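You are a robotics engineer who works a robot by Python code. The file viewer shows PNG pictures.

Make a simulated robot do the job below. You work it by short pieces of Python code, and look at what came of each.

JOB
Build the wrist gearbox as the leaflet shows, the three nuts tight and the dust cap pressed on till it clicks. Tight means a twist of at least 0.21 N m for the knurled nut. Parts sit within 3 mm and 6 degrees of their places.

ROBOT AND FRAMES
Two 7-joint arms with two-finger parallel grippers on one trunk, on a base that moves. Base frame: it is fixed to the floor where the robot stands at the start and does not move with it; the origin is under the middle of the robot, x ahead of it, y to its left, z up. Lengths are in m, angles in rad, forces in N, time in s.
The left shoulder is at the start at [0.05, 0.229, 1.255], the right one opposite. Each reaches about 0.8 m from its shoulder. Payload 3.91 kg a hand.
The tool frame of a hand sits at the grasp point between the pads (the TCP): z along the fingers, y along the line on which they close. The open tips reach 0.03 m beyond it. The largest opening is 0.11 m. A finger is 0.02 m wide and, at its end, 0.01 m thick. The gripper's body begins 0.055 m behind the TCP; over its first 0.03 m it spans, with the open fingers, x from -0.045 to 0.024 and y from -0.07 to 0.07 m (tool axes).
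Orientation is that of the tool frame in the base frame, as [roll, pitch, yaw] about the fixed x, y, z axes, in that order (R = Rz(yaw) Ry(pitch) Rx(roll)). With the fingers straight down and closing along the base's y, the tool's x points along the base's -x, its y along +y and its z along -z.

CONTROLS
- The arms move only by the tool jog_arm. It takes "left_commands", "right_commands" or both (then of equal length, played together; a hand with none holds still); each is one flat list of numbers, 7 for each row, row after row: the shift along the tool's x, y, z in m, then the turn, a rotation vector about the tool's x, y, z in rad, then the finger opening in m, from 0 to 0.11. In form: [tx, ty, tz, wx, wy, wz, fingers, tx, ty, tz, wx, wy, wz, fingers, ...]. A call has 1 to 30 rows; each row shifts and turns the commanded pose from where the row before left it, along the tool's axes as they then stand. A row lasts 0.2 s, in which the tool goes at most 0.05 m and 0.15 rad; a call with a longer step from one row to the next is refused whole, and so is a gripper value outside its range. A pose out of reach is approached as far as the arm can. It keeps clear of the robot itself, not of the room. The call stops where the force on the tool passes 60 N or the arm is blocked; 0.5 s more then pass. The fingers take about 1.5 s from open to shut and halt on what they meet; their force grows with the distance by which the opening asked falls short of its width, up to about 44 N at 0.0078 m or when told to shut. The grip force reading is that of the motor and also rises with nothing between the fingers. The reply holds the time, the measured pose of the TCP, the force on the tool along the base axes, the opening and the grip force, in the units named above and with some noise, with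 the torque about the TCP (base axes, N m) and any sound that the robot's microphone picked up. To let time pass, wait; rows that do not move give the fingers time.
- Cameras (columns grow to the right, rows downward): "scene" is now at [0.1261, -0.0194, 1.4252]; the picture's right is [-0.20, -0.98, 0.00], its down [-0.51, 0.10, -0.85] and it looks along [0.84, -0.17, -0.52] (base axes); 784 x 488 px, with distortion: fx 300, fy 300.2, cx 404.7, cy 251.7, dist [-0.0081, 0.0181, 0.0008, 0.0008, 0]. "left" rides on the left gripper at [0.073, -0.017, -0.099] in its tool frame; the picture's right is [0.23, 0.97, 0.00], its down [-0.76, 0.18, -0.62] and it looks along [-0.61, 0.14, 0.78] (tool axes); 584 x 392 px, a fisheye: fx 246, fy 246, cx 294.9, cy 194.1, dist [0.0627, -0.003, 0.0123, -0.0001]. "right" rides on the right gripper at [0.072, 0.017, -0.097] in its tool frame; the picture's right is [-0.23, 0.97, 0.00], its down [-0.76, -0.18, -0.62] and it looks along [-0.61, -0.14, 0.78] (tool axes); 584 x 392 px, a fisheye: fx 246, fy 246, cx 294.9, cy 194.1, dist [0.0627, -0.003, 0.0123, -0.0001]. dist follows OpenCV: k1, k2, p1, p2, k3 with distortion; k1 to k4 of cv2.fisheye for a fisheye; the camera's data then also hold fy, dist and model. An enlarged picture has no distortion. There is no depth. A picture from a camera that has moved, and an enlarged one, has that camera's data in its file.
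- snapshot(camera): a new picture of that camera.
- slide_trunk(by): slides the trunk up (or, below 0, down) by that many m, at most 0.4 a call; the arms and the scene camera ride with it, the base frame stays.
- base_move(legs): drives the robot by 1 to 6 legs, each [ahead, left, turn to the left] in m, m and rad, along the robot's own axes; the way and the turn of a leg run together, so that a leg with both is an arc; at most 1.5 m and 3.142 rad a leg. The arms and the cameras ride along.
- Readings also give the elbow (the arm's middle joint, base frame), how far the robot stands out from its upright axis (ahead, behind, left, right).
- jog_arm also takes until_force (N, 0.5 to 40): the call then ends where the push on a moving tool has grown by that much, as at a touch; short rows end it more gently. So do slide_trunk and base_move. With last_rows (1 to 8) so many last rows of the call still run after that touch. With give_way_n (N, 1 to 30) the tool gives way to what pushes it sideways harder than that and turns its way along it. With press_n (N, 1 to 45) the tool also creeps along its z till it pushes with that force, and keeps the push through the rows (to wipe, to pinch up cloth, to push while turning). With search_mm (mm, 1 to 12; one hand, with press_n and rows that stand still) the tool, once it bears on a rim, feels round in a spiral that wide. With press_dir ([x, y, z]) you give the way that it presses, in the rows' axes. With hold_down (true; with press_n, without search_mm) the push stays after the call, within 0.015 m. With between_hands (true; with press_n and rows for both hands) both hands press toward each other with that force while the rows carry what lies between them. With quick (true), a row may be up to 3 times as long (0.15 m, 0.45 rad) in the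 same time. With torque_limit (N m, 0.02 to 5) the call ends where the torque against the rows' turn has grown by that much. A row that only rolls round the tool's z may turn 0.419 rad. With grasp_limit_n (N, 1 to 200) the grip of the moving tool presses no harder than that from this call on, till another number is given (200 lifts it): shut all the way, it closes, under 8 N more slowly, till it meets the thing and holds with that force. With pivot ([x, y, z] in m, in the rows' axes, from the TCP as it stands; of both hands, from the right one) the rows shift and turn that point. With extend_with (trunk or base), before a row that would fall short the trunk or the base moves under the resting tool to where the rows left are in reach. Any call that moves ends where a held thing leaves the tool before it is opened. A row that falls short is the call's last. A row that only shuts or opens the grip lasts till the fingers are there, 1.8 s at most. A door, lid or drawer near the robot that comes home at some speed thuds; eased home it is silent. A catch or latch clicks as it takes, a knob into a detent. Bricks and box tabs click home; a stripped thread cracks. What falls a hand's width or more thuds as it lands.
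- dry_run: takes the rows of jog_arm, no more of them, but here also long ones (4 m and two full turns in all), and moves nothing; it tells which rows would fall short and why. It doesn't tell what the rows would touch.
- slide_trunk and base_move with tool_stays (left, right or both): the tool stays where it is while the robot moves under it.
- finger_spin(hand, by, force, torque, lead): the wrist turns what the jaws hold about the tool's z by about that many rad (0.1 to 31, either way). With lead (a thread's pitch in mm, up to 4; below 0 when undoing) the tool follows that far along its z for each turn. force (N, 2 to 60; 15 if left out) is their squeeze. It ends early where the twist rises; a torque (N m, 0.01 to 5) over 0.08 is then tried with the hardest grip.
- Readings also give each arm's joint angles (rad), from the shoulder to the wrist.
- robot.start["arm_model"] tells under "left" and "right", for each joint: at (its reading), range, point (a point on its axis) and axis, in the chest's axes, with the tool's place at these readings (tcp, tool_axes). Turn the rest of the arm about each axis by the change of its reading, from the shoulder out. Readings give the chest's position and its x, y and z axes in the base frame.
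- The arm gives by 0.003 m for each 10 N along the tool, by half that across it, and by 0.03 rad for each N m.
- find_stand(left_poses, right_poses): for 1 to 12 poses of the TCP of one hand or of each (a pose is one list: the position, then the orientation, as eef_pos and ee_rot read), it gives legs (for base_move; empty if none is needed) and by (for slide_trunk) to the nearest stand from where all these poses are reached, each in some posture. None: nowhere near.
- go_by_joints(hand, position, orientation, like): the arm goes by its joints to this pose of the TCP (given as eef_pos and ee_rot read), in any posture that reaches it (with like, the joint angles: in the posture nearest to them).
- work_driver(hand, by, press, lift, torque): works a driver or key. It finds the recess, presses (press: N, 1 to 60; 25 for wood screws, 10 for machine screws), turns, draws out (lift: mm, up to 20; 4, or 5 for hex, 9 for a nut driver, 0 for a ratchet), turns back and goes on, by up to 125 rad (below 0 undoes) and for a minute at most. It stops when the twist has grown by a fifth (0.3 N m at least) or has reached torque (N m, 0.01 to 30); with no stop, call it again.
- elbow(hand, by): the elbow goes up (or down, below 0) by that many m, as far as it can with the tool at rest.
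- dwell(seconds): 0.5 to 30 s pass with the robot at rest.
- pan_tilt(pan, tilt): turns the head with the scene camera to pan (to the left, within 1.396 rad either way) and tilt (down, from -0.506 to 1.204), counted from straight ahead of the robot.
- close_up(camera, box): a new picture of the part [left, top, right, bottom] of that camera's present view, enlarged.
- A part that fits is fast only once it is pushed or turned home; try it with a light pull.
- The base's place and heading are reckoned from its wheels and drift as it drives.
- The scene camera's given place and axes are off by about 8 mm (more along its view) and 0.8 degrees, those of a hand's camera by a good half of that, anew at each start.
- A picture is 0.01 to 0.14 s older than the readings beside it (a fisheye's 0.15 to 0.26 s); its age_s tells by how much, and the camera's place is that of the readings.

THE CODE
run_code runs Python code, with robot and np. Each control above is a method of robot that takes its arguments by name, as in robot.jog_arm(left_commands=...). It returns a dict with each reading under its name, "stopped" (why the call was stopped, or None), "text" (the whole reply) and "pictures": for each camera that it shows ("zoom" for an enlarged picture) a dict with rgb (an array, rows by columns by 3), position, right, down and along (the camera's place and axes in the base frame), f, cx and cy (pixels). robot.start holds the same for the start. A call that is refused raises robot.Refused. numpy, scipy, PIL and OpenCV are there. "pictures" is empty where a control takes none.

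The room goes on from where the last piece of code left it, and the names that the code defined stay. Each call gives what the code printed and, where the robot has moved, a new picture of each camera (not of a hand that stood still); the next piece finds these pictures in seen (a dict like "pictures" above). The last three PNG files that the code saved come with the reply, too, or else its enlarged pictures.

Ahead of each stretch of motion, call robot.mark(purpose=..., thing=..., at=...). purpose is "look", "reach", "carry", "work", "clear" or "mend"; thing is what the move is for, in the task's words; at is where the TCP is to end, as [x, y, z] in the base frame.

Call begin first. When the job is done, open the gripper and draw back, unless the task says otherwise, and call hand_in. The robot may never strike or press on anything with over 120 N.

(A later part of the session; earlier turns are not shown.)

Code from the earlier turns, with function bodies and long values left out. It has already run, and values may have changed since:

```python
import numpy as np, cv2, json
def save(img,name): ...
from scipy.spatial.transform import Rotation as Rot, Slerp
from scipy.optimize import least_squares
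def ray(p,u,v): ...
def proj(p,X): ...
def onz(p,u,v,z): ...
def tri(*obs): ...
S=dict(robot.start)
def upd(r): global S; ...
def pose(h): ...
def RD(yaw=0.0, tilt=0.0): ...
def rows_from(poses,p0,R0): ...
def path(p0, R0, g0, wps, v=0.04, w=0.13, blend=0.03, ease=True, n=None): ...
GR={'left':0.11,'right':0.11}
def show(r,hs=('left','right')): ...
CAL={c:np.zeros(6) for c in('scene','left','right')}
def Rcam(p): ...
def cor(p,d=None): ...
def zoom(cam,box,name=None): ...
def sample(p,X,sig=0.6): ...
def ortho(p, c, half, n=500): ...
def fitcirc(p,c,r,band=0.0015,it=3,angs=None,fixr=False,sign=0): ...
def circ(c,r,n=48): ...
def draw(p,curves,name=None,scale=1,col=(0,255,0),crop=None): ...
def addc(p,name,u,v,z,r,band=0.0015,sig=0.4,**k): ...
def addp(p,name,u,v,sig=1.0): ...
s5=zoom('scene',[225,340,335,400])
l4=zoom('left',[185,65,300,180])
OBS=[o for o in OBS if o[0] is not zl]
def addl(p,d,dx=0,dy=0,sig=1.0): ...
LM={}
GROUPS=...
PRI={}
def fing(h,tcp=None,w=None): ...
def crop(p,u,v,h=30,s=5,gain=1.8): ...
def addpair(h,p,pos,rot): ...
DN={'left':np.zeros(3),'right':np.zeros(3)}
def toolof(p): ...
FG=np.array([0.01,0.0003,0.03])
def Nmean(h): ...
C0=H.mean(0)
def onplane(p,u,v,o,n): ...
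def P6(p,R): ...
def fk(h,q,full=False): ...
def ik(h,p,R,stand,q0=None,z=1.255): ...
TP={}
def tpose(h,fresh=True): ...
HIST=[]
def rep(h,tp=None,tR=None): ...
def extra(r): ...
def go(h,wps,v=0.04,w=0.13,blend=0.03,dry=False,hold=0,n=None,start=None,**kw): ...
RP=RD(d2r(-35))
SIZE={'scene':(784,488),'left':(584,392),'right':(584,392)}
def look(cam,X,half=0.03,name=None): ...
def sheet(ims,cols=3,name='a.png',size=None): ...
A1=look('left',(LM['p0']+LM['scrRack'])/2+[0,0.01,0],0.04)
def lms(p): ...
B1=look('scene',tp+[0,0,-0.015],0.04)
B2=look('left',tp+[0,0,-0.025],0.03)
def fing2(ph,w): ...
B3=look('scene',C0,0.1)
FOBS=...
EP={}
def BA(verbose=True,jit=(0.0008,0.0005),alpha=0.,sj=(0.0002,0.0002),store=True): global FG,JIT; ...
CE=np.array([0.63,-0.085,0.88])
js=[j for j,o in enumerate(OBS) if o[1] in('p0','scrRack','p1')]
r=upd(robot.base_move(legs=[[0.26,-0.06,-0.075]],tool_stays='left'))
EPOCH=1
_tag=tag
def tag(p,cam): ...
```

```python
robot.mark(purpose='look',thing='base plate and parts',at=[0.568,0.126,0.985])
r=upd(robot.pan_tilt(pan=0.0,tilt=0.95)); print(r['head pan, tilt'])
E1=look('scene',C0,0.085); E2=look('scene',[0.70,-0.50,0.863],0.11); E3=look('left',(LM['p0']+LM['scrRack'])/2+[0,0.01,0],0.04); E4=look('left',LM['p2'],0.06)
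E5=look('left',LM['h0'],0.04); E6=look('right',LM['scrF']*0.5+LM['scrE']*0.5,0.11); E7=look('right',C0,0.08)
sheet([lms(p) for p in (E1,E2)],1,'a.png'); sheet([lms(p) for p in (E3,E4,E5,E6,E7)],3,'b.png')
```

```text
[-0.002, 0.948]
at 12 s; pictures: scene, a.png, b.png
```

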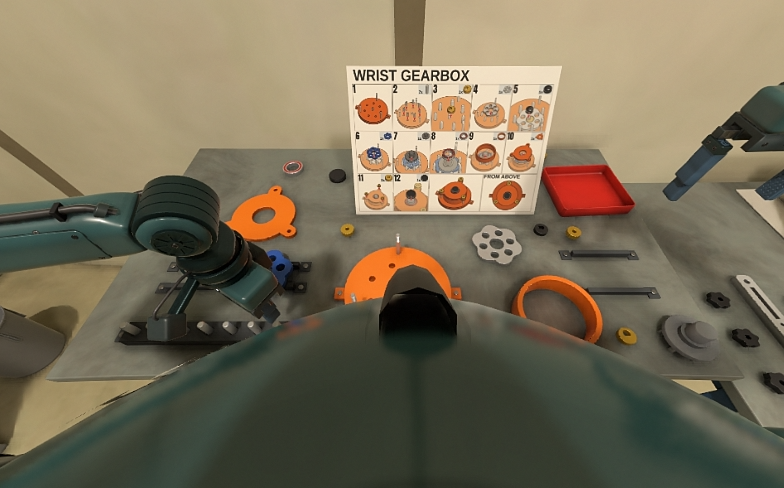

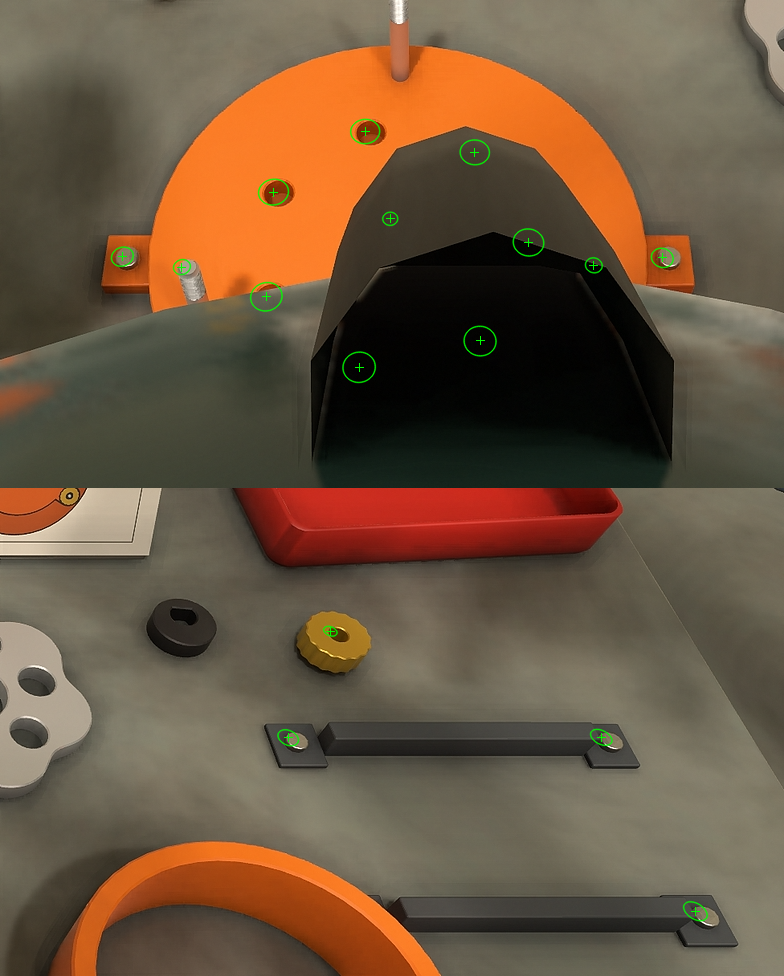

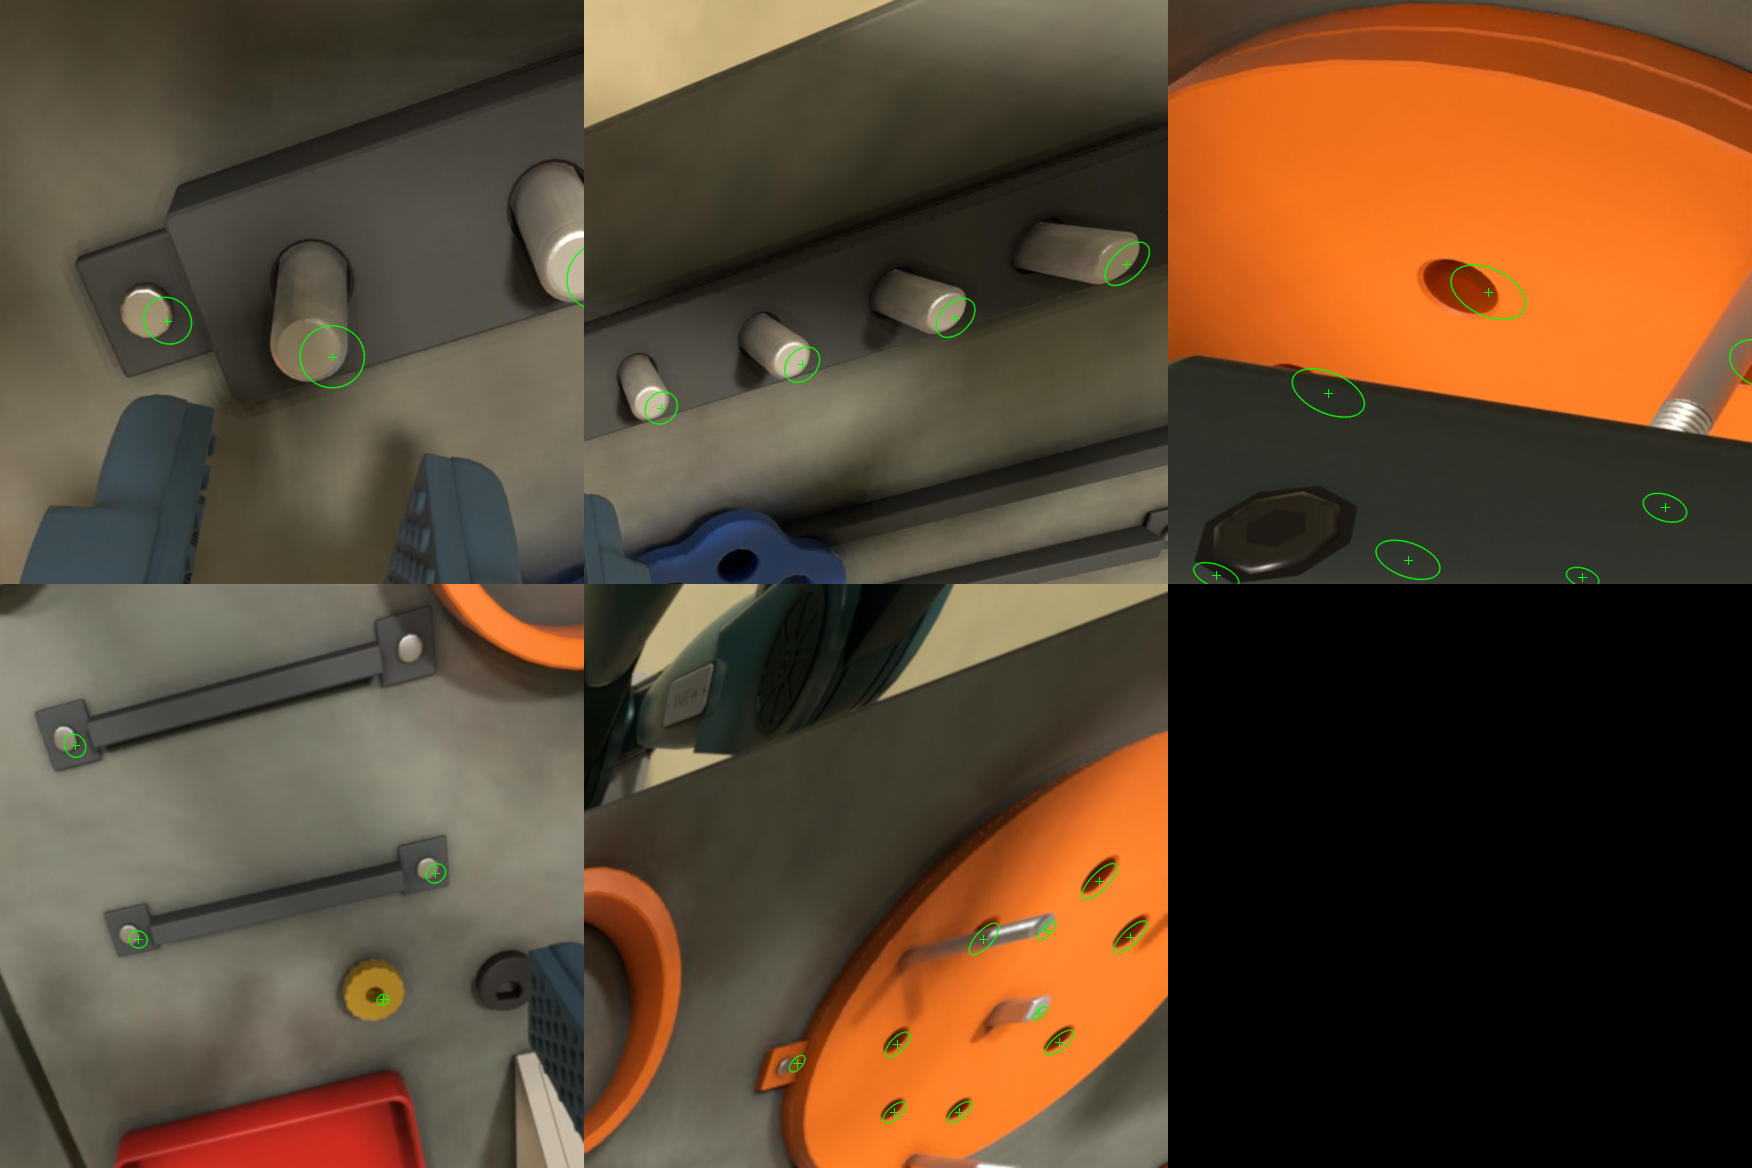

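```python
print(E1['position'],E1['along'])
addl(E3,{'p0':(309,348),'scrRack':(145,314)},sig=1.5)
addl(E4,{'p1':(650,403),'p2':(791,360),'p3':(945,313),'p4':(1118,260)},dx=584,sig=1.2)
print(addc(E5,'h0',1460-1168,287,0.879,0.0063,band=0.002,sig=0.6))
addl(E6,{'scrG':(64,738),'scrE':(427,868),'scrF':(128,934),'nutB':(374,995)},dy=584)
for n,(u,v) in {'h0':(1101,874),'h1':(1133,931),'h2':(1059,1037),'h3':(957,1108),'h4':(891,1108),'h5':(895,1040)}.items(): print(addc(E7,n,u-584,v-584,0.879,0.0063,band=0.002,sig=0.5))
for n,(u,v) in {'h2':(278,192),'h3':(370,132)}.items(): print(addc(E1,n,u,v,0.879,0.0063,band=0.002,sig=0.4))
addl(E1,{'tabL':(127,257),'tabR':(669,258),'studL':(188,267)})
addl(E2,{'scrE':(297,741),'scrF':(612,741),'scrG':(707,917),'nutB':(338,635)},dy=488)
BA(2,jit=(0.0007,0.0005),alpha=0.5)
```

```text
[ 0.3646 -0.0792  1.392 ] [ 0.5821 -0.0462 -0.8118]
(array([ 0.5764, -0.0728,  0.879 ]), np.float64(0.006267501712135935), 2.0536837027873914e-05, array([292.4498, 286.5245]))
(array([ 0.5761, -0.069 ,  0.879 ]), np.float64(0.006138203954848294), 9.709412575614924e-05, array([513.5178, 291.4188]))
(array([ 0.6095, -0.0331,  0.879 ]), np.float64(0.006137162009673959), 0.00013080549492067292, array([545.0262, 347.5969]))
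(array([ 0.6582, -0.0371,  0.879 ]), np.float64(0.006058754552215549), 0.0002162543020458648, array([473.0135, 454.5806]))
(array([ 0.6857, -0.0775,  0.879 ]), np.float64(0.006031128644116955), 0.00018560267796442157, array([373.3789, 524.5493]))
(array([ 0.6708, -0.1244,  0.879 ]), np.float64(0.00596577449028381), 0.0002076179998649068, array([307.1842, 524.6753]))
(array([ 0.6255, -0.142 ,  0.879 ]), np.float64(0.006061375152422687), 0.00017103685575802722, array([310.9454, 456.0111]))
(array([ 0.6603, -0.038 ,  0.879 ]), np.float64(0.006358833687886307), 6.050345916447028e-05, array([278.3664, 193.1766]))
(array([ 0.6877, -0.0786,  0.879 ]), np.float64(0.006349131606404934), 7.415060064389425e-05, array([370.3401, 132.6198]))
cost 44.6 n 456
scene [-3.   8.2 -4.  -3.6  5.1 -1.2] sd [0.7 1.  0.8 1.4 0.9 0.6]
left [ 4.4  2.9  1.8 -4.1 -3.7  1.6] sd [0.2 0.6 0.7 1.5 1.  0.8]
right [ -1.5  -4.9 -12.8  -0.1  -4.8  -2.6] sd [0.2 0.6 0.7 1.4 1.  0.7]
FG [ 9.6349  0.6865 30.1974] finger max res 1.1 EP [ 1.9598  2.2679 -0.7076  0.0039 -0.0238  2.911 ]
scene [ 0.1261 -0.0194  1.4281] jit [ 0.   0.1  0.   0.  -0.   0. ] sd [0.2 0.2 0.2] read-cam [0. 0. 0.]
scene [ 0.1261 -0.0194  1.4252] jit [-0.  0.  0.  0.  0.  0.] sd [0.2 0.2 0.2] read-cam [0. 0. 0.]
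right [ 0.3251 -0.1357  1.1673] jit [ 0.4  0.3 -0.8 -0.1 -0.  -0.2] sd [0.5 0.4 0.5] read-cam [ 0.2  2.  -1.3]
right [ 0.4003 -0.423   1.1297] jit [-0.1  1.8  0.2  0.2  0.1  0.1] sd [0.4 0.5 0.5] read-cam [0.8 3.  0.3]
left [0.5192 0.2258 1.1343] jit [ 0.6 -0.9 -1.1 -0.1 -0.1 -0.1] sd [0.4 0.4 0.5] read-cam [ 0.9 -1.8 -0.6]
scene [ 0.1261 -0.0194  1.4281] jit [ 0.  -0.1  0.  -0.  -0.  -0.1] sd [0.2 0.2 0.2] read-cam [0. 0. 0.]
left [0.5679 0.1243 0.9836] jit [ 0.6  0.7  0.  -0.1  0.   0.6] sd [0.4 0.4 0.4] read-cam [ 0.9  1.2 -1.4]
scene [ 0.1262 -0.0194  1.4281] jit [-0.  0.  0. -0. -0.  0.] sd [0.2 0.1 0.2] read-cam [0. 0. 0.]
left [0.5662 0.122  0.9839] jit [ 1.4  0.4 -0.   0.1  0.  -0.2] sd [0.5 0.4 0.5] read-cam [ 2.2  0.4 -0.2]
right [ 0.6233 -0.5232  1.1299] jit [ 0.5  0.8  0.3  0.1 -0.1 -0.2] sd [0.5 0.5 0.5] read-cam [0.2 1.4 0.2]
scene [ 0.3646 -0.0792  1.392 ] jit [-0.1 -0.  -0.1 -0.   0.   0.1] sd [0.2 0.2 0.2] read-cam [0. 0. 0.]
right [ 0.4003 -0.4227  1.1296] jit [ 0.3  1.2 -0.   0.   0.   0.1] sd [0.5 0.6 0.5] read-cam [0.8 2.7 0.4]
h0 [ 0.5769 -0.0702  0.8807] [0.5 0.4 1. ]
h1 [ 0.6101 -0.0347  0.8807] [0.5 0.4 1. ]
h2 [ 0.6587 -0.0385  0.8807] [0.5 0.4 1.1]
h3 [ 0.686  -0.0788  0.8807] [0.5 0.4 1.1]
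h4 [ 0.6714 -0.1253  0.8807] [0.5 0.4 1.1]
h5 [ 0.626  -0.1429  0.8807] [0.5 0.4 1. ]
h6 [ 0.584  -0.1184  0.8806] [0.5 0.4 1. ]
nutA [0.7941 0.0148 0.8758] [1.1 0.7 1.2]
nutB [ 0.7485 -0.4881  0.8757] [0.8 0.6 1.2]
p0 [0.5666 0.1225 0.9078] [0.5 0.5 1.1]
p1 [0.5699 0.1642 0.9078] [0.5 0.5 1.1]
p2 [0.5733 0.2064 0.9077] [0.6 0.5 1.1]
p3 [0.5767 0.2481 0.9077] [0.6 0.5 1.1]
p4 [0.5796 0.2902 0.9078] [0.6 0.6 1.1]
p5 [0.5827 0.332  0.9078] [0.7 0.7 1.1]
p6 [0.5864 0.374  0.9077] [0.7 0.7 1.1]
scrA [0.6604 0.1041 0.8647] [0.6 0.5 1.1]
scrB [0.7105 0.1004 0.8648] [0.7 0.5 1.1]
scrC [0.6821 0.3777 0.8647] [0.8 0.8 1.1]
scrD [0.7322 0.3737 0.8648] [0.9 0.8 1.1]
scrE [ 0.6971 -0.4519  0.8649] [0.7 0.5 1.1]
scrF [ 0.6858 -0.5961  0.8648] [0.7 0.7 1.1]
scrG [ 0.5959 -0.5889  0.8648] [0.6 0.7 1.1]
scrRack [0.5644 0.0894 0.865 ] [0.5 0.4 1.1]
shaft [ 0.6306 -0.0864  0.9005] [0.6 0.5 1.1]
studF [ 0.715  -0.0938  0.9424] [0.7 0.5 1.1]
studL [ 0.5936 -0.0099  0.9425] [0.5 0.4 1. ]
studR [ 0.582  -0.1572  0.9424] [0.5 0.5 1. ]
tabL [0.6393 0.026  0.8695] [0.8 0.5 1.3]
tabR [ 0.6206 -0.1993  0.8707] [1.3 0.7 2.1]
wdisc [ 0.7338 -0.3101  0.8691] [1.  0.6 1.3]
at 12 s; pictures: none, as the robot has not moved
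```

```python
def cor(p,d=None):
    d=CAL[p['cam']] if d is None else d
    M=Rcam(p); q=dict(p); pos=p['position']+M@d[:3]; M=M@Rot.from_rotvec(d[3:]).as_matrix()
    if p['key'] in JIT:
        j=JIT[p['key']]; T=p['position'] if p['cam']=='scene' else toolof(p)[0]; Rj=Rot.from_rotvec(j[3:]).as_matrix()
        pos=T+j[:3]+Rj@(pos-T); M=Rj@M
    elif p['key'] in DJ: pos=pos+DJ[p['key']]
    e=p.get('ep',0)
    if e!=EPOCH:
        E=EP[e]; Re=Rot.from_rotvec(E[3:]).as_matrix(); pos=Re.T@(pos-CE-E[:3])+CE; M=Re.T@M
    q['position']=pos; q['right'],q['down'],q['along']=M[:,0],M[:,1],M[:,2]; return q
DJ={}
print('rack corner',tri((cor(l4),129,213),(cor(A1),249,416),(cor(s5),591,182)))
print('rack corner2',tri((cor(l4),137,100),(cor(A1),181,233),(cor(s5),576,281)))
print('tab corner',tri((cor(A1),91,272),(cor(s5),668,291),(cor(l4),77,84)))
q=cor(E3); X=LM['p0']
print(np.linalg.norm(onz(q,270,340,X[2]-0.002)-onz(q,347,345,X[2]-0.002)))
q=cor(A1); print(np.linalg.norm(onz(q,283,355,X[2]-0.002)-onz(q,360,355,X[2]-0.002)))
EST={};PV={}
def meas(h):
    p,R=tpose(h); return 0.5*(p+pose(h)[0]),R,p
def track(h,pred=None,q=0.0004):
    m,R,pc=meas(h)
    if pred is None: e=m; P=0.0006**2
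    else:
        P=PV[h]+q*q; K=P/(P+0.0006**2); 
        if np.linalg.norm(m-pred)>0.003: K=1.; P=0.0006**2
        else: P=(1-K)*P
        e=pred+K*(m-pred)
    EST[h]=(e,R); PV[h]=P; DJ[TP[h]['key']]=e-pc; HIST.append((h,S['clock'],pc,pose(h)[0],pred,e))
    return e,R
for h in('left','right'):
    p,R=tpose(h); print(TP[h]['key'] in JIT); EST[h]=(p+JIT[TP[h]['key']][:3],R); PV[h]=0.0003**2
def rep(h,tp=None,tR=None):
    p,R=EST[h]; rp,rR=pose(h); pc=HIST[-1][2]
    s=f"{h} t={S['clock']} est {p} rot {np.round(np.degrees((R*RD().inv()).as_rotvec()),2)} F {S[h+'_contact_force']} T {S[h+'_wrist_torque']} w {S[h+'_gripper_width']} gf {S[h+'_finger_force']}"
    if tp is not None: s+=f"\n    cam-aim {np.round((pc-tp)*1000,1)} read-aim {np.round((rp-tp)*1000,1)} rot mrad {np.round((R*tR.inv()).as_rotvec()*1000,1)} q {np.round(S[h+'_joint angles'],2)}"
    print(s)
def plan(h,wps,v=0.04,w=0.13,blend=0.03,hold=0,n=None,ease=True):
    p0,R0=EST[h]; W=[];R=R0;g=GR[h]
    for a,b,c in wps:
        R=R if b is None else b; g=g if c is None else c; W.append((np.array(a,float),R,g))
    ps=path(p0,R0,GR[h],W,v,w,blend,n=n,ease=ease); return ps+[ps[-1]]*hold
def run(h,ps,dry=False,**kw):
    p0,R0=EST[h]; rows=rows_from(ps,p0,R0); assert len(ps)<=30,len(ps)
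    if dry:
        r=robot.dry_run(**{h+'_commands':rows}); print(len(ps),'rows',r['text']); return r
    r=upd(robot.jog_arm(**{h+'_commands':rows},**kw)); GR[h]=ps[-1][2]; extra(r)
    free=not r['stopped'] and not any(k in kw for k in('press_n','give_way_n','search_mm'))
    d=np.linalg.norm(ps[-1][0]-p0)
    track(h,ps[-1][0] if free else None,q=min(0.0004,0.00005+d*0.003)); rep(h,ps[-1][0],ps[-1][1]); return r
def go(h,wps,v=0.04,w=0.13,blend=0.03,dry=False,hold=0,n=None,ease=True,**kw):
    return run(h,plan(h,wps,v,w,blend,hold,n,ease),dry,**kw)
def grip(h,g,**kw):
    p,R=EST[h]; return run(h,[(p,R,g)],**kw)
print(EST)
```

```text
rack corner (array([0.5826, 0.1007, 0.8772]), array([0.0005, 0.0006, 0.0003]))
rack corner2 (array([0.5487, 0.1033, 0.8756]), array([0.0003, 0.0003, 0.    ]))
tab corner (array([0.5528, 0.0799, 0.8585]), array([0.0004, 0.0002, 0.0003]))
0.01197822953728123
0.011970746950423989
True
True
{'left': (array([0.5675, 0.1225, 0.9839]), Rotation.from_matrix(array([[-0.8189,  0.574 ,  0.0004],
                            [ 0.574 ,  0.8189,  0.0002],
                            [-0.0002,  0.0003, -1.    ]]))), 'right': (array([ 0.6238, -0.5224,  1.1302]), Rotation.from_matrix(array([[-0.9969,  0.0786, -0.0005],
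                            [ 0.0786,  0.9969, -0.0012],
                            [ 0.0004, -0.0012, -1.    ]])))}
at 12 s; pictures: none, as the robot has not moved
```

```python
ZG=0.920
t=np.array([*LM['p0'][:2],ZG])
robot.mark(purpose='reach',thing='pin 1',at=list(t))
go('left',[(t,RP,0.024)],v=0.025)
grip('left',0.006)
G1=look('left',LM['p0']-[0,0,0.015],0.025)
def pinmodel(c,r=0.006,L=0.031): return [circ(c-[0,0,0.0012],r),circ(c-[0,0,L],r),circ(c,r-0.0012)]
save(draw(cor(G1),pinmodel(LM['p0'])),'a.png')
```

```text
>> None | left joints allow a turn about the tool's z of: [3.84, -2.269]
left t=13.8 est [0.5665 0.1225 0.9201] rot [ -0.01   0.04 -35.12] F [1.1, -0.4, 0.0] T [-0.01, 0.02, 0.01] w 0.0241 gf 0.0
    cam-aim [-0.7  1.5  0.8] read-aim [ 0.2 -1.3 -0.2] rot mrad [ 0.   0.7 -2.1] q [ 1.07  1.07 -1.62  2.3   1.06 -1.38  0.75]
   >> None | left joints allow a turn about the tool's z of: [3.84, -2.269]
left t=14.7 est [0.5664 0.1227 0.9201] rot [ -0.02   0.02 -35.13] F [0.0, -0.4, -0.2] T [-0.02, -0.02, -0.01] w 0.0108 gf 23.6
    cam-aim [-0.6  1.8  0.6] read-aim [ 0.3 -0.9 -0.5] rot mrad [-0.2 -0.2 -0.2] q [ 1.07  1.07 -1.62  2.3   1.06 -1.38  0.75]
at 15 s; pictures: scene, left, a.png
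```

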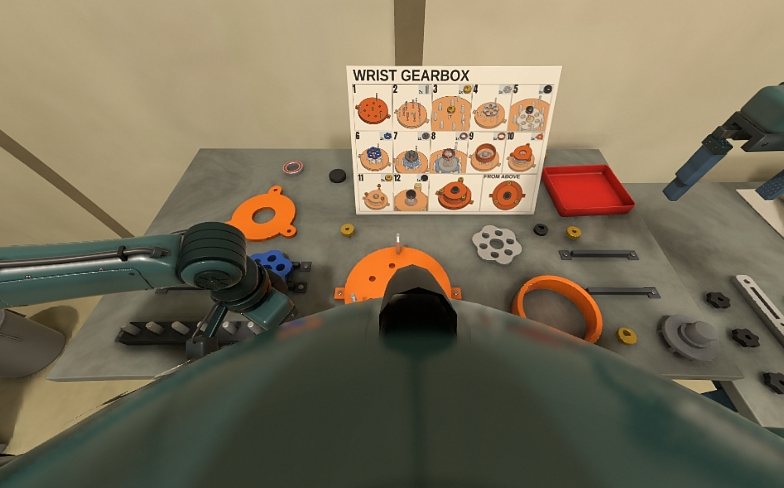

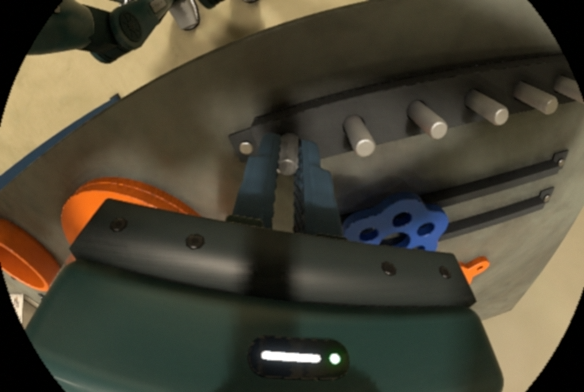

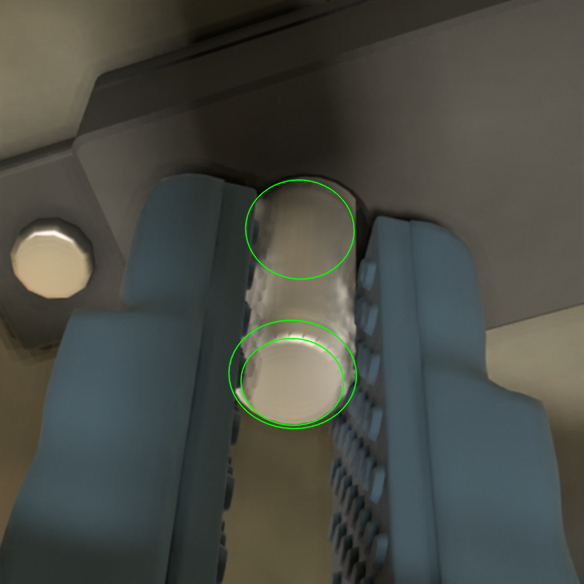

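```python
def pin_in_tool():
    p,R=EST['left']; return R.inv().apply(LM['p0']-p)
print(pin_in_tool())
p,R=EST['left']; hx=LM['h4']
t=np.array([hx[0],hx[1],0.946])
robot.mark(purpose='carry',thing='pin 1',at=list(t))
go('left',[([p[0],p[1],1.02],RP,None),([hx[0],hx[1],1.02],RP,None),(t,RP,None)],v=0.035,blend=0.035)
G2=look('left',hx+[0,0,0.012],0.025); G3=look('left',C0,0.075)
sheet([lms(G2),lms(G3)],2)
```

```text
[-0.0002 -0.      0.0123]
   >> None | left joints allow a turn about the tool's z of: [3.84, -2.443]
left t=18.1 est [ 0.6722 -0.1255  0.9461] rot [  0.03   0.06 -35.05] F [0.1, 0.0, -1.0] T [0.03, 0.01, 0.0] w 0.0108 gf 23.2
    cam-aim [ 1.2 -1.4  0.4] read-aim [ 2.7  0.4 -0.1] rot mrad [ 0.8  0.7 -0.8] q [ 1.24  0.19 -1.56  1.55  1.24 -1.52  0.84]
at 18 s; pictures: scene, left, a.png
```

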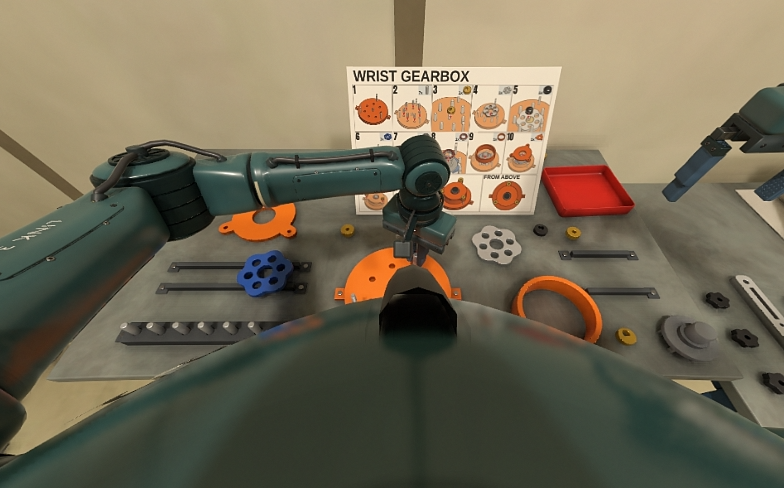

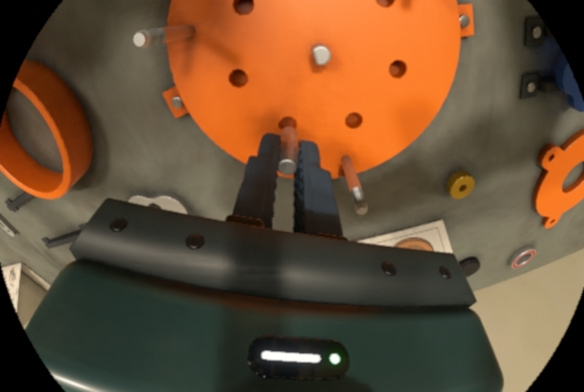

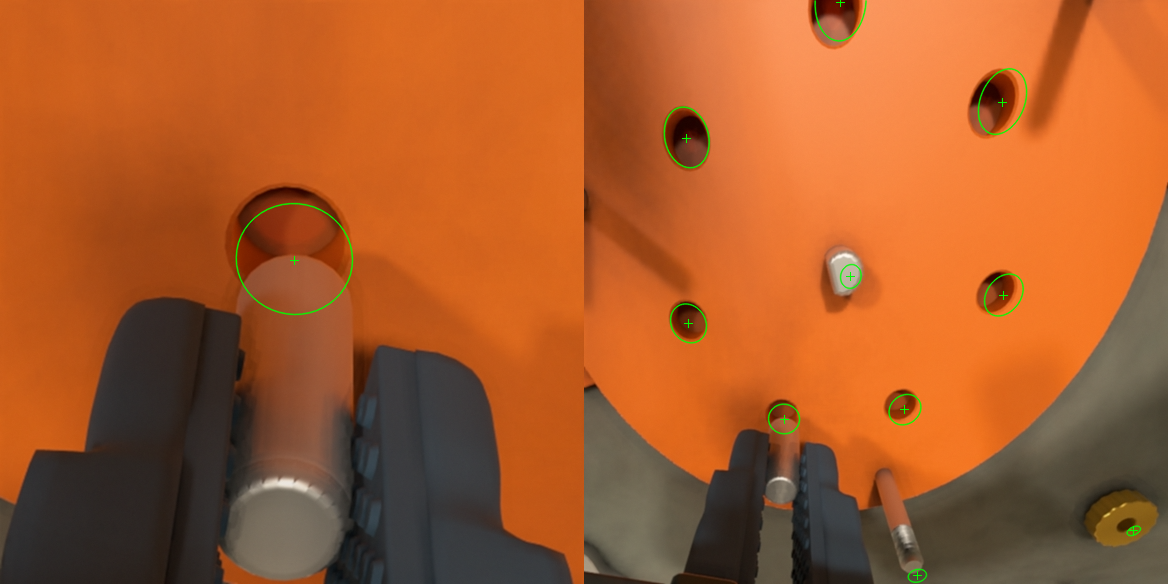

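```python
Hs={}
for n in ('h1','h2','h3','h5','h0','h6'):
    Hs[n]=look('left',LM[n],0.014)
Hs['h4']=look('left',LM['h4'],0.014); Hs['shaft']=look('left',LM['shaft'],0.014)
ims=[]
for n,p in Hs.items():
    q=cor(p)
    if n[0]=='h':
        c,rr,e,E=fitcirc(q,LM[n],0.0063,band=0.0025,it=4); print(n,c,rr,e)
        ims.append(draw(q,[circ(c,rr)]+[x[None] for x in E[::2]]))
    else: ims.append(p['rgb'])
sheet(ims,4,size=400)
```

```text
Traceback (most recent call last):
  File "code33", line 4, in <module>
    Hs[n]=look('left',LM[n],0.014)
          ~~~~^^^^^^^^^^^^^^^^^^^^
  File "code22", line 9, in look
    return zoom(cam,box,name)
  File "code11", line 15, in zoom
    r=robot.close_up(camera=cam,box=[int(round(b)) for b in box])
Refused: -16 is not a number from 0 to 392
at 18 s; pictures: 119_zoom.png, 121_zoom.png, 123_zoom.png
```

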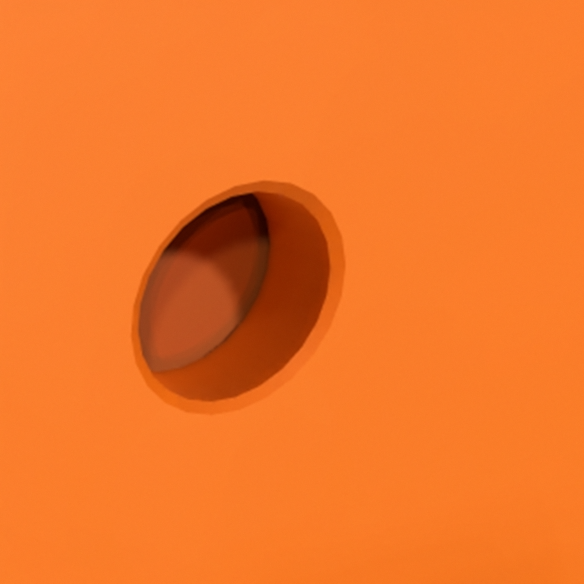

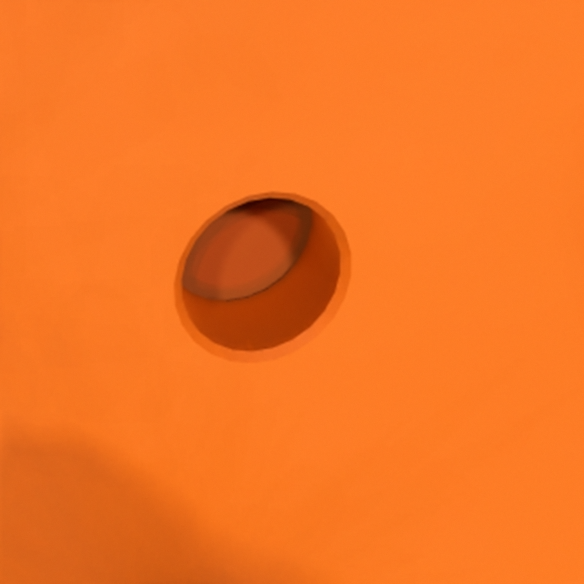

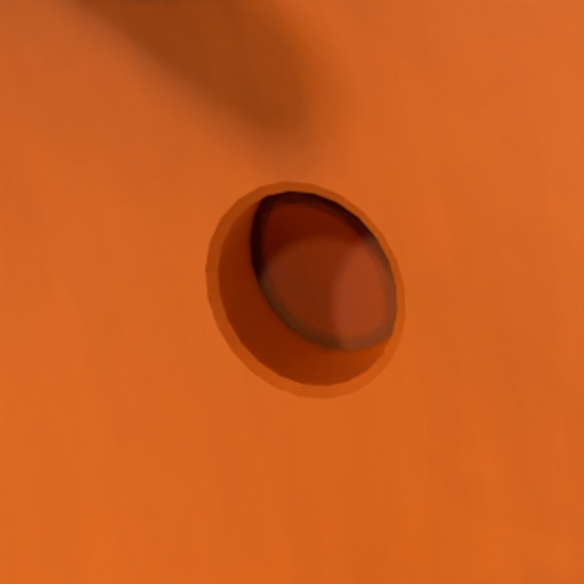

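```python
def look(cam,X,half=0.03,name=None):
    p=tag(robot.snapshot(camera=cam)['pictures'][cam],cam); q=cor(p)
    X=np.array(X,float); uv=proj(q,X)[0]; d=np.linalg.norm(X-q['position'])
    a=half/d*p['f']*(1.15 if cam!='scene' else 1.2); a=max(a,12)
    W,Hh=SIZE[cam]
    if not(0<uv[0]<W and 0<uv[1]<Hh): return None
    box=[max(0,uv[0]-a),max(0,uv[1]-a),min(W,uv[0]+a),min(Hh,uv[1]+a)]
    return zoom(cam,box,name)
Hs['h4']=look('left',LM['h4'],0.014); Hs['shaft']=look('left',LM['shaft'],0.014); Hs['h6']=look('left',LM['h6'],0.014)
Hs['studF']=look('left',LM['studF'],0.014);Hs['studR']=look('left',LM['studR'],0.014)
ims=[];CF={}
for n,p in Hs.items():
    if p is None: continue
    q=cor(p)
    if n[0]=='h':
        c,rr,e,E=fitcirc(q,LM[n],0.0063,band=0.0025,it=4); print(n,c,rr,e); CF[n]=proj(q,c)[0]
        ims.append(draw(q,[circ(c,rr)]))
    else: ims.append(p['rgb'])
    print(n)
sheet(ims,3,size=584)
```

```text
h1 [ 0.6098 -0.0372  0.8807] 0.006087391208331232 7.038778276935052e-05
h1
h2 [ 0.6568 -0.0408  0.8807] 0.00608219678739824 1.8467439790434415e-05
h2
h3 [ 0.6834 -0.0799  0.8807] 0.0060871230584182015 1.8337942409398997e-05
h3
h5 [ 0.6253 -0.1423  0.8807] 0.0060954022592978685 2.2391079018040886e-05
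h5
h4 [ 0.6697 -0.1255  0.8807] 0.006552034306441256 0.00017514743716958098
h4
shaft
h6 [ 0.5842 -0.1189  0.8806] 0.006535719419380561 0.00011585720937806613
h6
studF
studR
at 18 s; pictures: a.png
```

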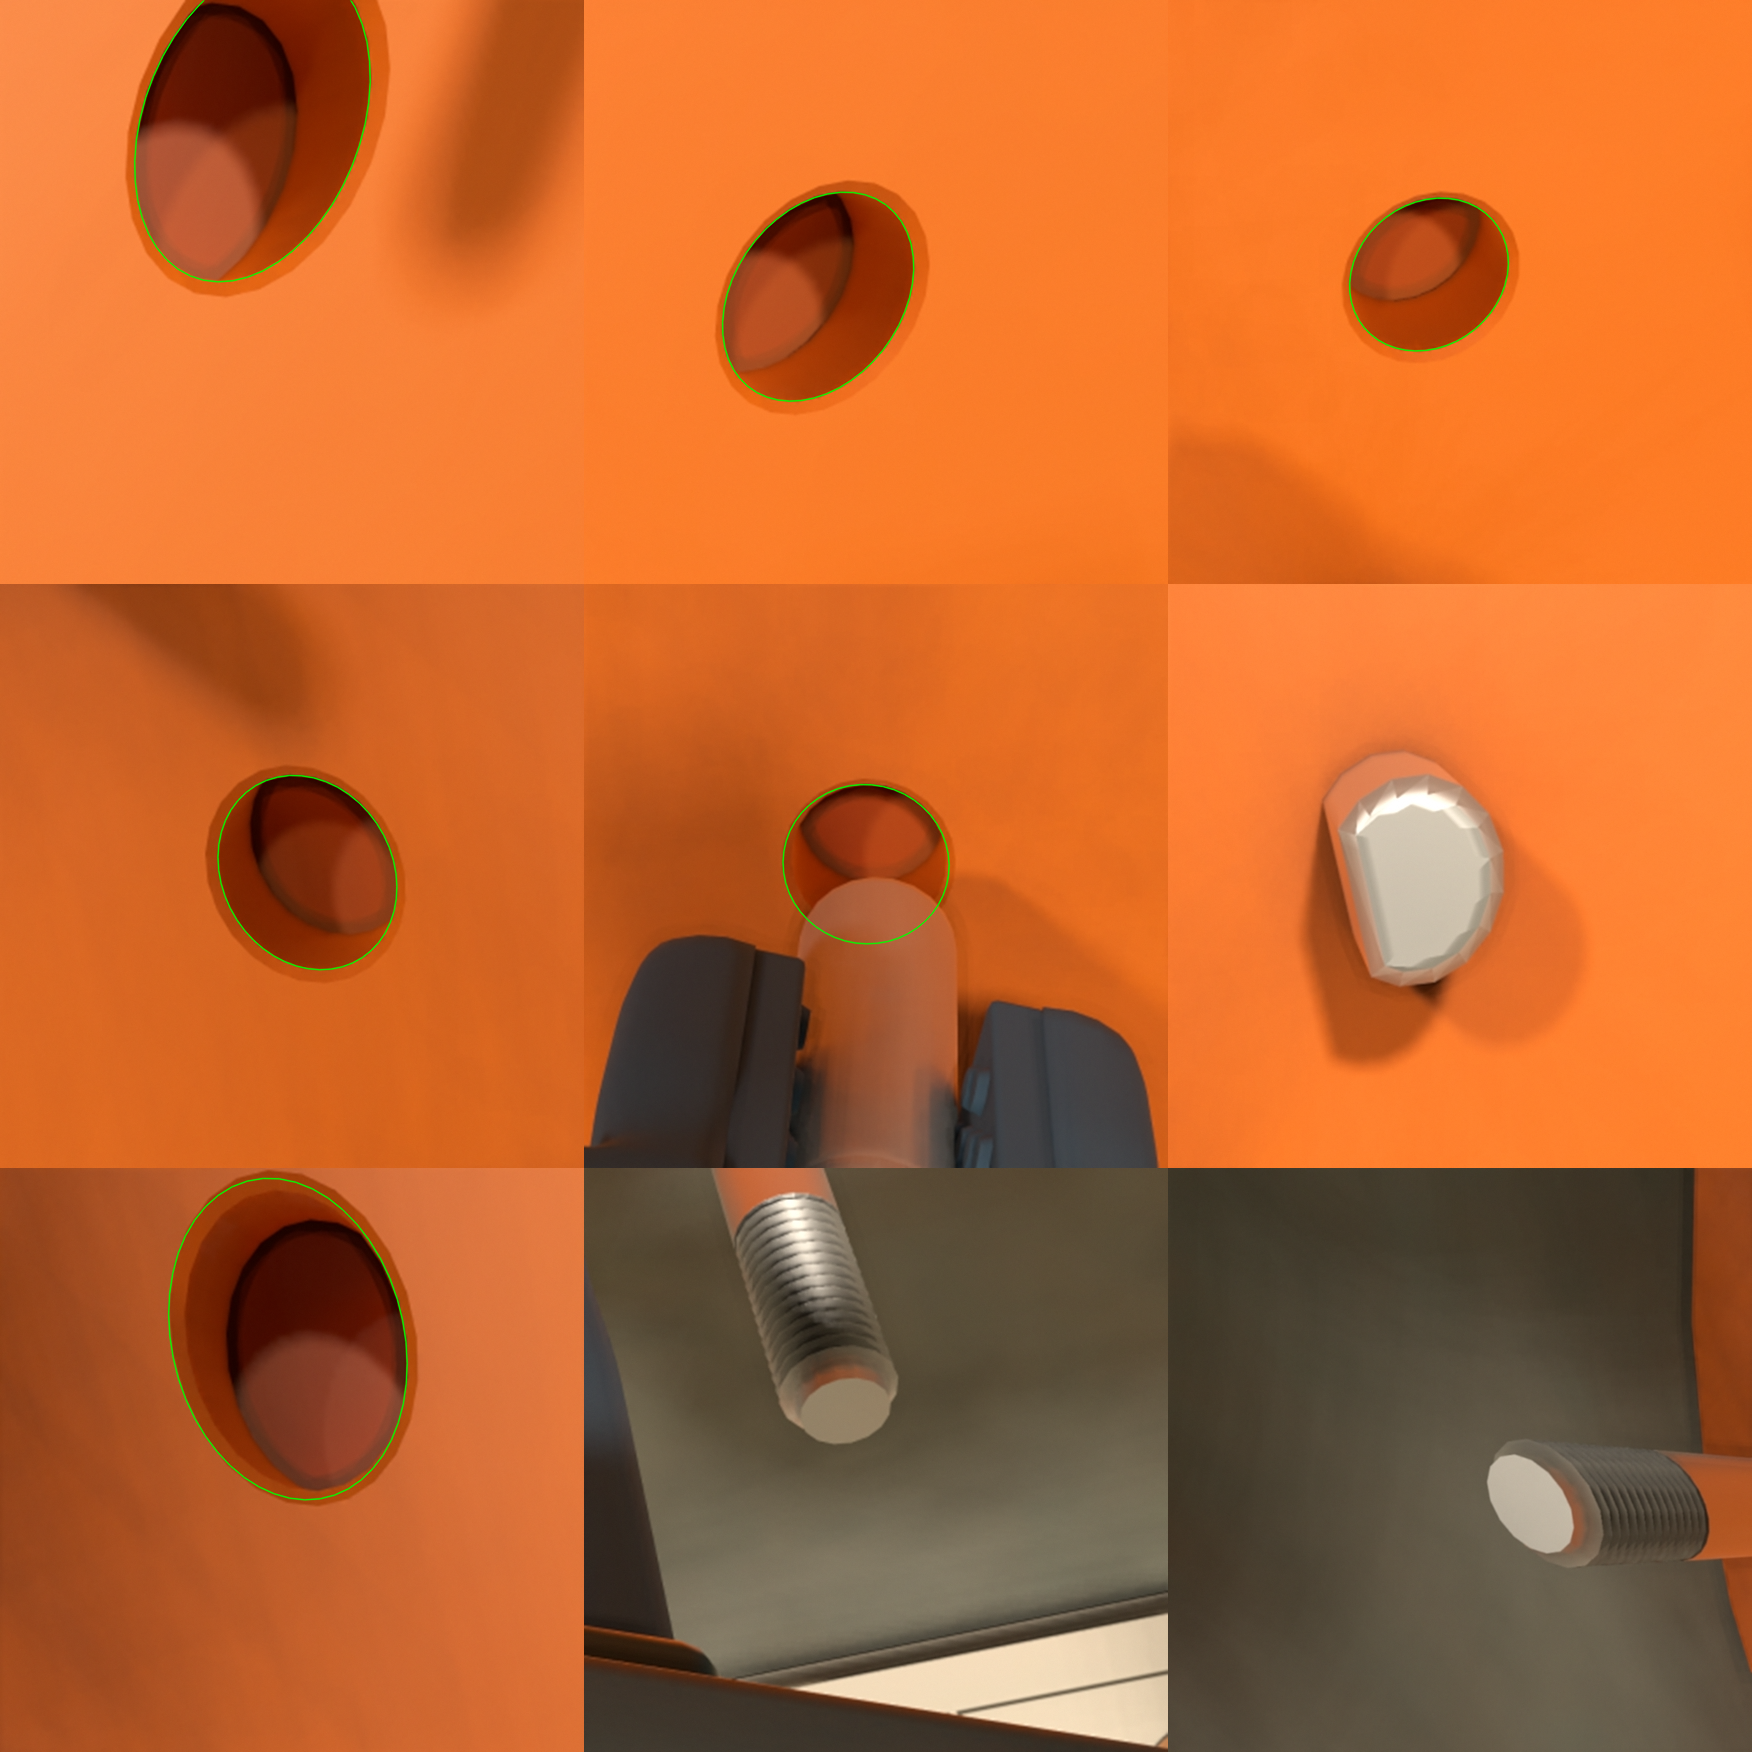

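```python
for n in('h1','h2','h3','h5'): addp(Hs[n],n,*CF[n],1.5)
addp(Hs['h6'],'h6',296,1341-1168,4)
addp(Hs['studF'],'studF',845-584,1411-1168,2); addp(Hs['studR'],'studR',1531-1168,1504-1168,2)
addp(G3,'nutA',1127-584,526,1.2); addp(G1,'scrRack',52,264,2)
BA(2,jit=(0.0007,0.0005),alpha=0.5)
```

```text
cost 59.8 n 486
scene [-2.9  7.6 -4.  -4.5  5.  -1.3] sd [0.6 1.  0.7 1.3 0.9 0.6]
left [ 4.4  3.2  1.5 -3.  -3.6  1.9] sd [0.2 0.6 0.7 1.5 1.  0.8]
right [ -1.4  -4.8 -12.9   0.1  -5.4  -2.8] sd [0.2 0.6 0.7 1.4 1.  0.7]
FG [ 9.6357  0.7051 30.0262] finger max res 1.1 EP [ 1.7501  2.2528 -0.5178  0.0239  0.0195  2.9305]
scene [ 0.1261 -0.0194  1.4281] jit [-0.   0.1  0.1  0.  -0.   0. ] sd [0.2 0.2 0.2] read-cam [0. 0. 0.]
scene [ 0.1261 -0.0194  1.4252] jit [-0.  0. -0.  0.  0.  0.] sd [0.2 0.2 0.2] read-cam [0. 0. 0.]
right [ 0.3251 -0.1357  1.1673] jit [ 0.3  0.3 -1.  -0.1  0.  -0.1] sd [0.5 0.4 0.5] read-cam [ 0.2  2.  -1.3]
right [ 0.4003 -0.423   1.1297] jit [-0.2  1.6  0.1  0.3  0.1  0.1] sd [0.5 0.5 0.5] read-cam [0.8 3.  0.3]
left [0.5192 0.2258 1.1343] jit [ 0.8 -0.8 -1.3 -0.  -0.1 -0. ] sd [0.4 0.4 0.5] read-cam [ 0.9 -1.8 -0.6]
scene [ 0.1261 -0.0194  1.4281] jit [ 0.1 -0.1  0.1  0.  -0.  -0.1] sd [0.2 0.2 0.2] read-cam [0. 0. 0.]
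left [0.5679 0.1243 0.9836] jit [ 0.7  0.7 -0.3 -0.2  0.   0.6] sd [0.4 0.4 0.4] read-cam [ 0.9  1.2 -1.4]
scene [ 0.1262 -0.0194  1.4281] jit [-0.  0.  0.  0. -0.  0.] sd [0.2 0.1 0.2] read-cam [0. 0. 0.]
left [0.5662 0.122  0.9839] jit [ 1.7  0.5 -0.5  0.1 -0.  -0.1] sd [0.4 0.4 0.5] read-cam [ 2.2  0.4 -0.2]
right [ 0.6233 -0.5232  1.1299] jit [ 0.8  0.6  0.  -0.  -0.1 -0.2] sd [0.5 0.5 0.5] read-cam [0.2 1.4 0.2]
scene [ 0.3646 -0.0792  1.392 ] jit [-0.  -0.  -0.2  0.   0.1  0.1] sd [0.2 0.2 0.2] read-cam [0. 0. 0.]
left [ 0.6727 -0.1267  0.9464] jit [ 0.3  1.8  3.6  0.1  0.1 -0.2] sd [0.4 0.3 0.5] read-cam [ 1.4  1.8 -0.5]
left [0.5658 0.1244 0.9207] jit [ 0.3 -2.1 -0.4 -0.   0.  -0. ] sd [0.5 0.5 0.7] read-cam [ 1.  -2.8 -1.1]
right [ 0.4003 -0.4227  1.1296] jit [0.4 1.2 0.  0.  0.  0.1] sd [0.5 0.6 0.5] read-cam [0.8 2.7 0.4]
h0 [ 0.5772 -0.0703  0.8802] [0.4 0.3 1. ]
h1 [ 0.6105 -0.0348  0.8801] [0.4 0.3 1. ]
h2 [ 0.659  -0.0385  0.8801] [0.4 0.3 1. ]
h3 [ 0.6863 -0.0789  0.8802] [0.4 0.3 1. ]
h4 [ 0.6718 -0.1254  0.8802] [0.4 0.3 1. ]
h5 [ 0.6264 -0.143   0.8801] [0.4 0.3 1. ]
h6 [ 0.5843 -0.1185  0.8801] [0.4 0.3 1. ]
nutA [0.7949 0.015  0.8752] [1.  0.6 1.2]
nutB [ 0.749  -0.4885  0.8752] [0.8 0.6 1.2]
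p0 [0.5669 0.1226 0.9074] [0.4 0.4 1. ]
p1 [0.5703 0.1643 0.9074] [0.5 0.4 1.1]
p2 [0.5736 0.2066 0.9073] [0.5 0.4 1.1]
p3 [0.577  0.2483 0.9073] [0.5 0.5 1. ]
p4 [0.5799 0.2904 0.9074] [0.5 0.5 1. ]
p5 [0.583  0.3323 0.9074] [0.6 0.6 1.1]
p6 [0.5868 0.3743 0.9073] [0.6 0.7 1.1]
scrA [0.6608 0.1042 0.8641] [0.5 0.4 1. ]
scrB [0.7109 0.1004 0.8642] [0.6 0.4 1.1]
scrC [0.6825 0.378  0.8642] [0.7 0.7 1.1]
scrD [0.7326 0.374  0.8642] [0.8 0.8 1.1]
scrE [ 0.6975 -0.4522  0.8644] [0.6 0.5 1.1]
scrF [ 0.6862 -0.5965  0.8642] [0.7 0.7 1.1]
scrG [ 0.5962 -0.5893  0.8643] [0.6 0.7 1.1]
scrRack [0.5647 0.0894 0.8645] [0.4 0.4 1. ]
shaft [ 0.631  -0.0864  0.8999] [0.6 0.4 1.1]
studF [ 0.716  -0.0936  0.942 ] [0.5 0.4 1. ]
studL [ 0.5939 -0.0099  0.942 ] [0.5 0.4 1. ]
studR [ 0.5824 -0.1573  0.9419] [0.4 0.4 1. ]
tabL [0.6396 0.026  0.869 ] [0.7 0.4 1.3]
tabR [ 0.6208 -0.1995  0.8703] [1.3 0.6 2. ]
wdisc [ 0.7342 -0.3103  0.8685] [1.  0.6 1.3]
at 18 s; pictures: none, as the robot has not moved
```

```python
pl,Rl=tpose('left'); kL=TP['left']['key']; print(JIT[kL])
V1=look('right',LM['h4']+[0,0,0.03],0.045); V2=look('scene',LM['h4']+[0,0,0.04],0.04)
def fing3(p,R,w):
    a,b,c=FG
    return [p+R.apply(np.array([[-a,s*(w/2+b),0.0],[-a,s*(w/2+b),c],[a,s*(w/2+b),c],[a,s*(w/2+b),0.0]])) for s in(-1,1)]
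ims=[]
for v in (V1,V2):
    q=cor(v); q['rgb']=draw(q,fing3(pl+JIT[kL][:3],Rl,0.0108)+[circ(LM['h4'],0.0063),circ(LM['h3'],0.0063)]); ims.append(draw(q,fing3(pl,Rl,0.0108),col=(255,0,255)))
sheet(ims,2); print(V1['key'] in JIT,V2['key'] in JIT,V2['position'],S['chest position'],S['chest axes'])
```

```text
[ 0.0003  0.0018  0.0036  0.0001  0.0001 -0.0002]
False False [ 0.3646 -0.0793  1.3935] [0.2576, -0.0702, 1.2594] [[0.997, -0.0773, -0.0001], [0.0773, 0.997, 0.0], [0.0001, 0.0, 1.0]]
at 18 s; pictures: a.png
```

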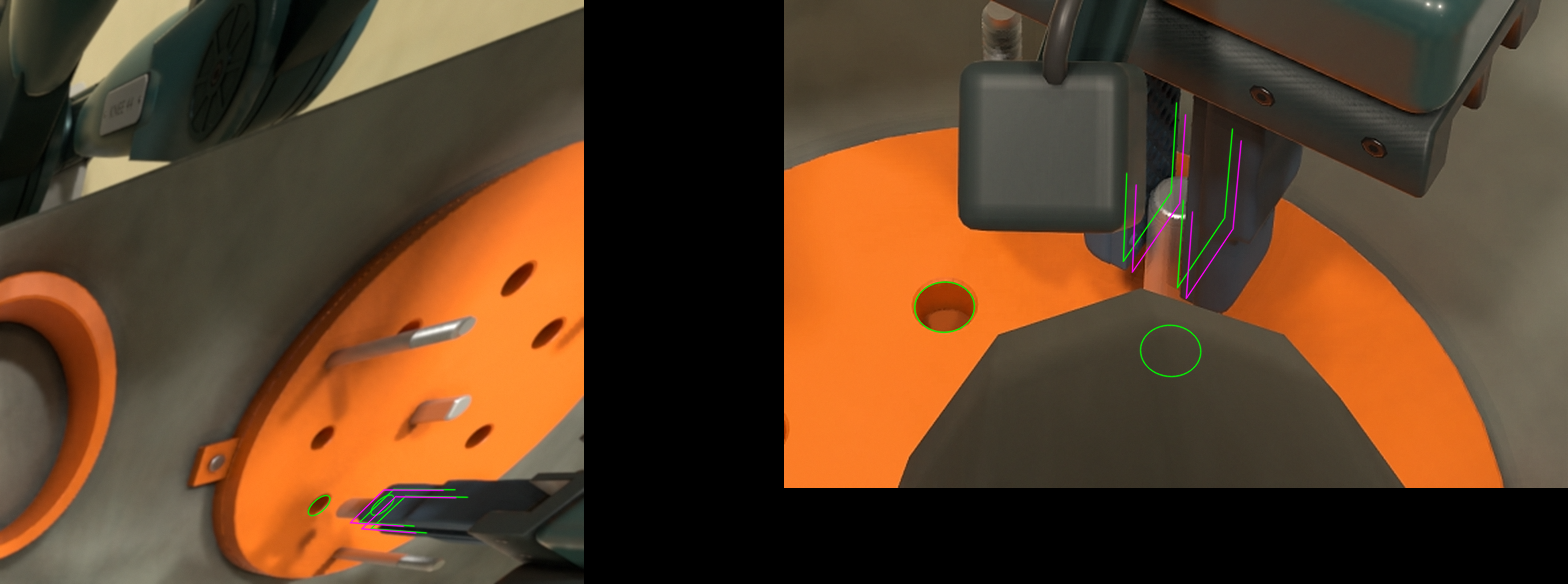

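```python
V1=look('right',LM['h4']+[0,0,0.025],0.018); V2=look('scene',LM['h4']+[0,0,0.04],0.02)
ims=[]
for v in (V1,V2):
    q=cor(v); q['rgb']=np.clip(q['rgb']*1.7,0,255).astype(np.uint8); ims.append(q['rgb']); q['rgb']=draw(q,fing3(pl+JIT[kL][:3],Rl,0.0108)+[circ(LM['h4'],0.0063),circ(LM['h3'],0.0063)]); ims.append(draw(q,fing3(pl,Rl,0.0108),col=(255,0,255)))
sheet(ims,2)
```

```text
at 18 s; pictures: a.png
```

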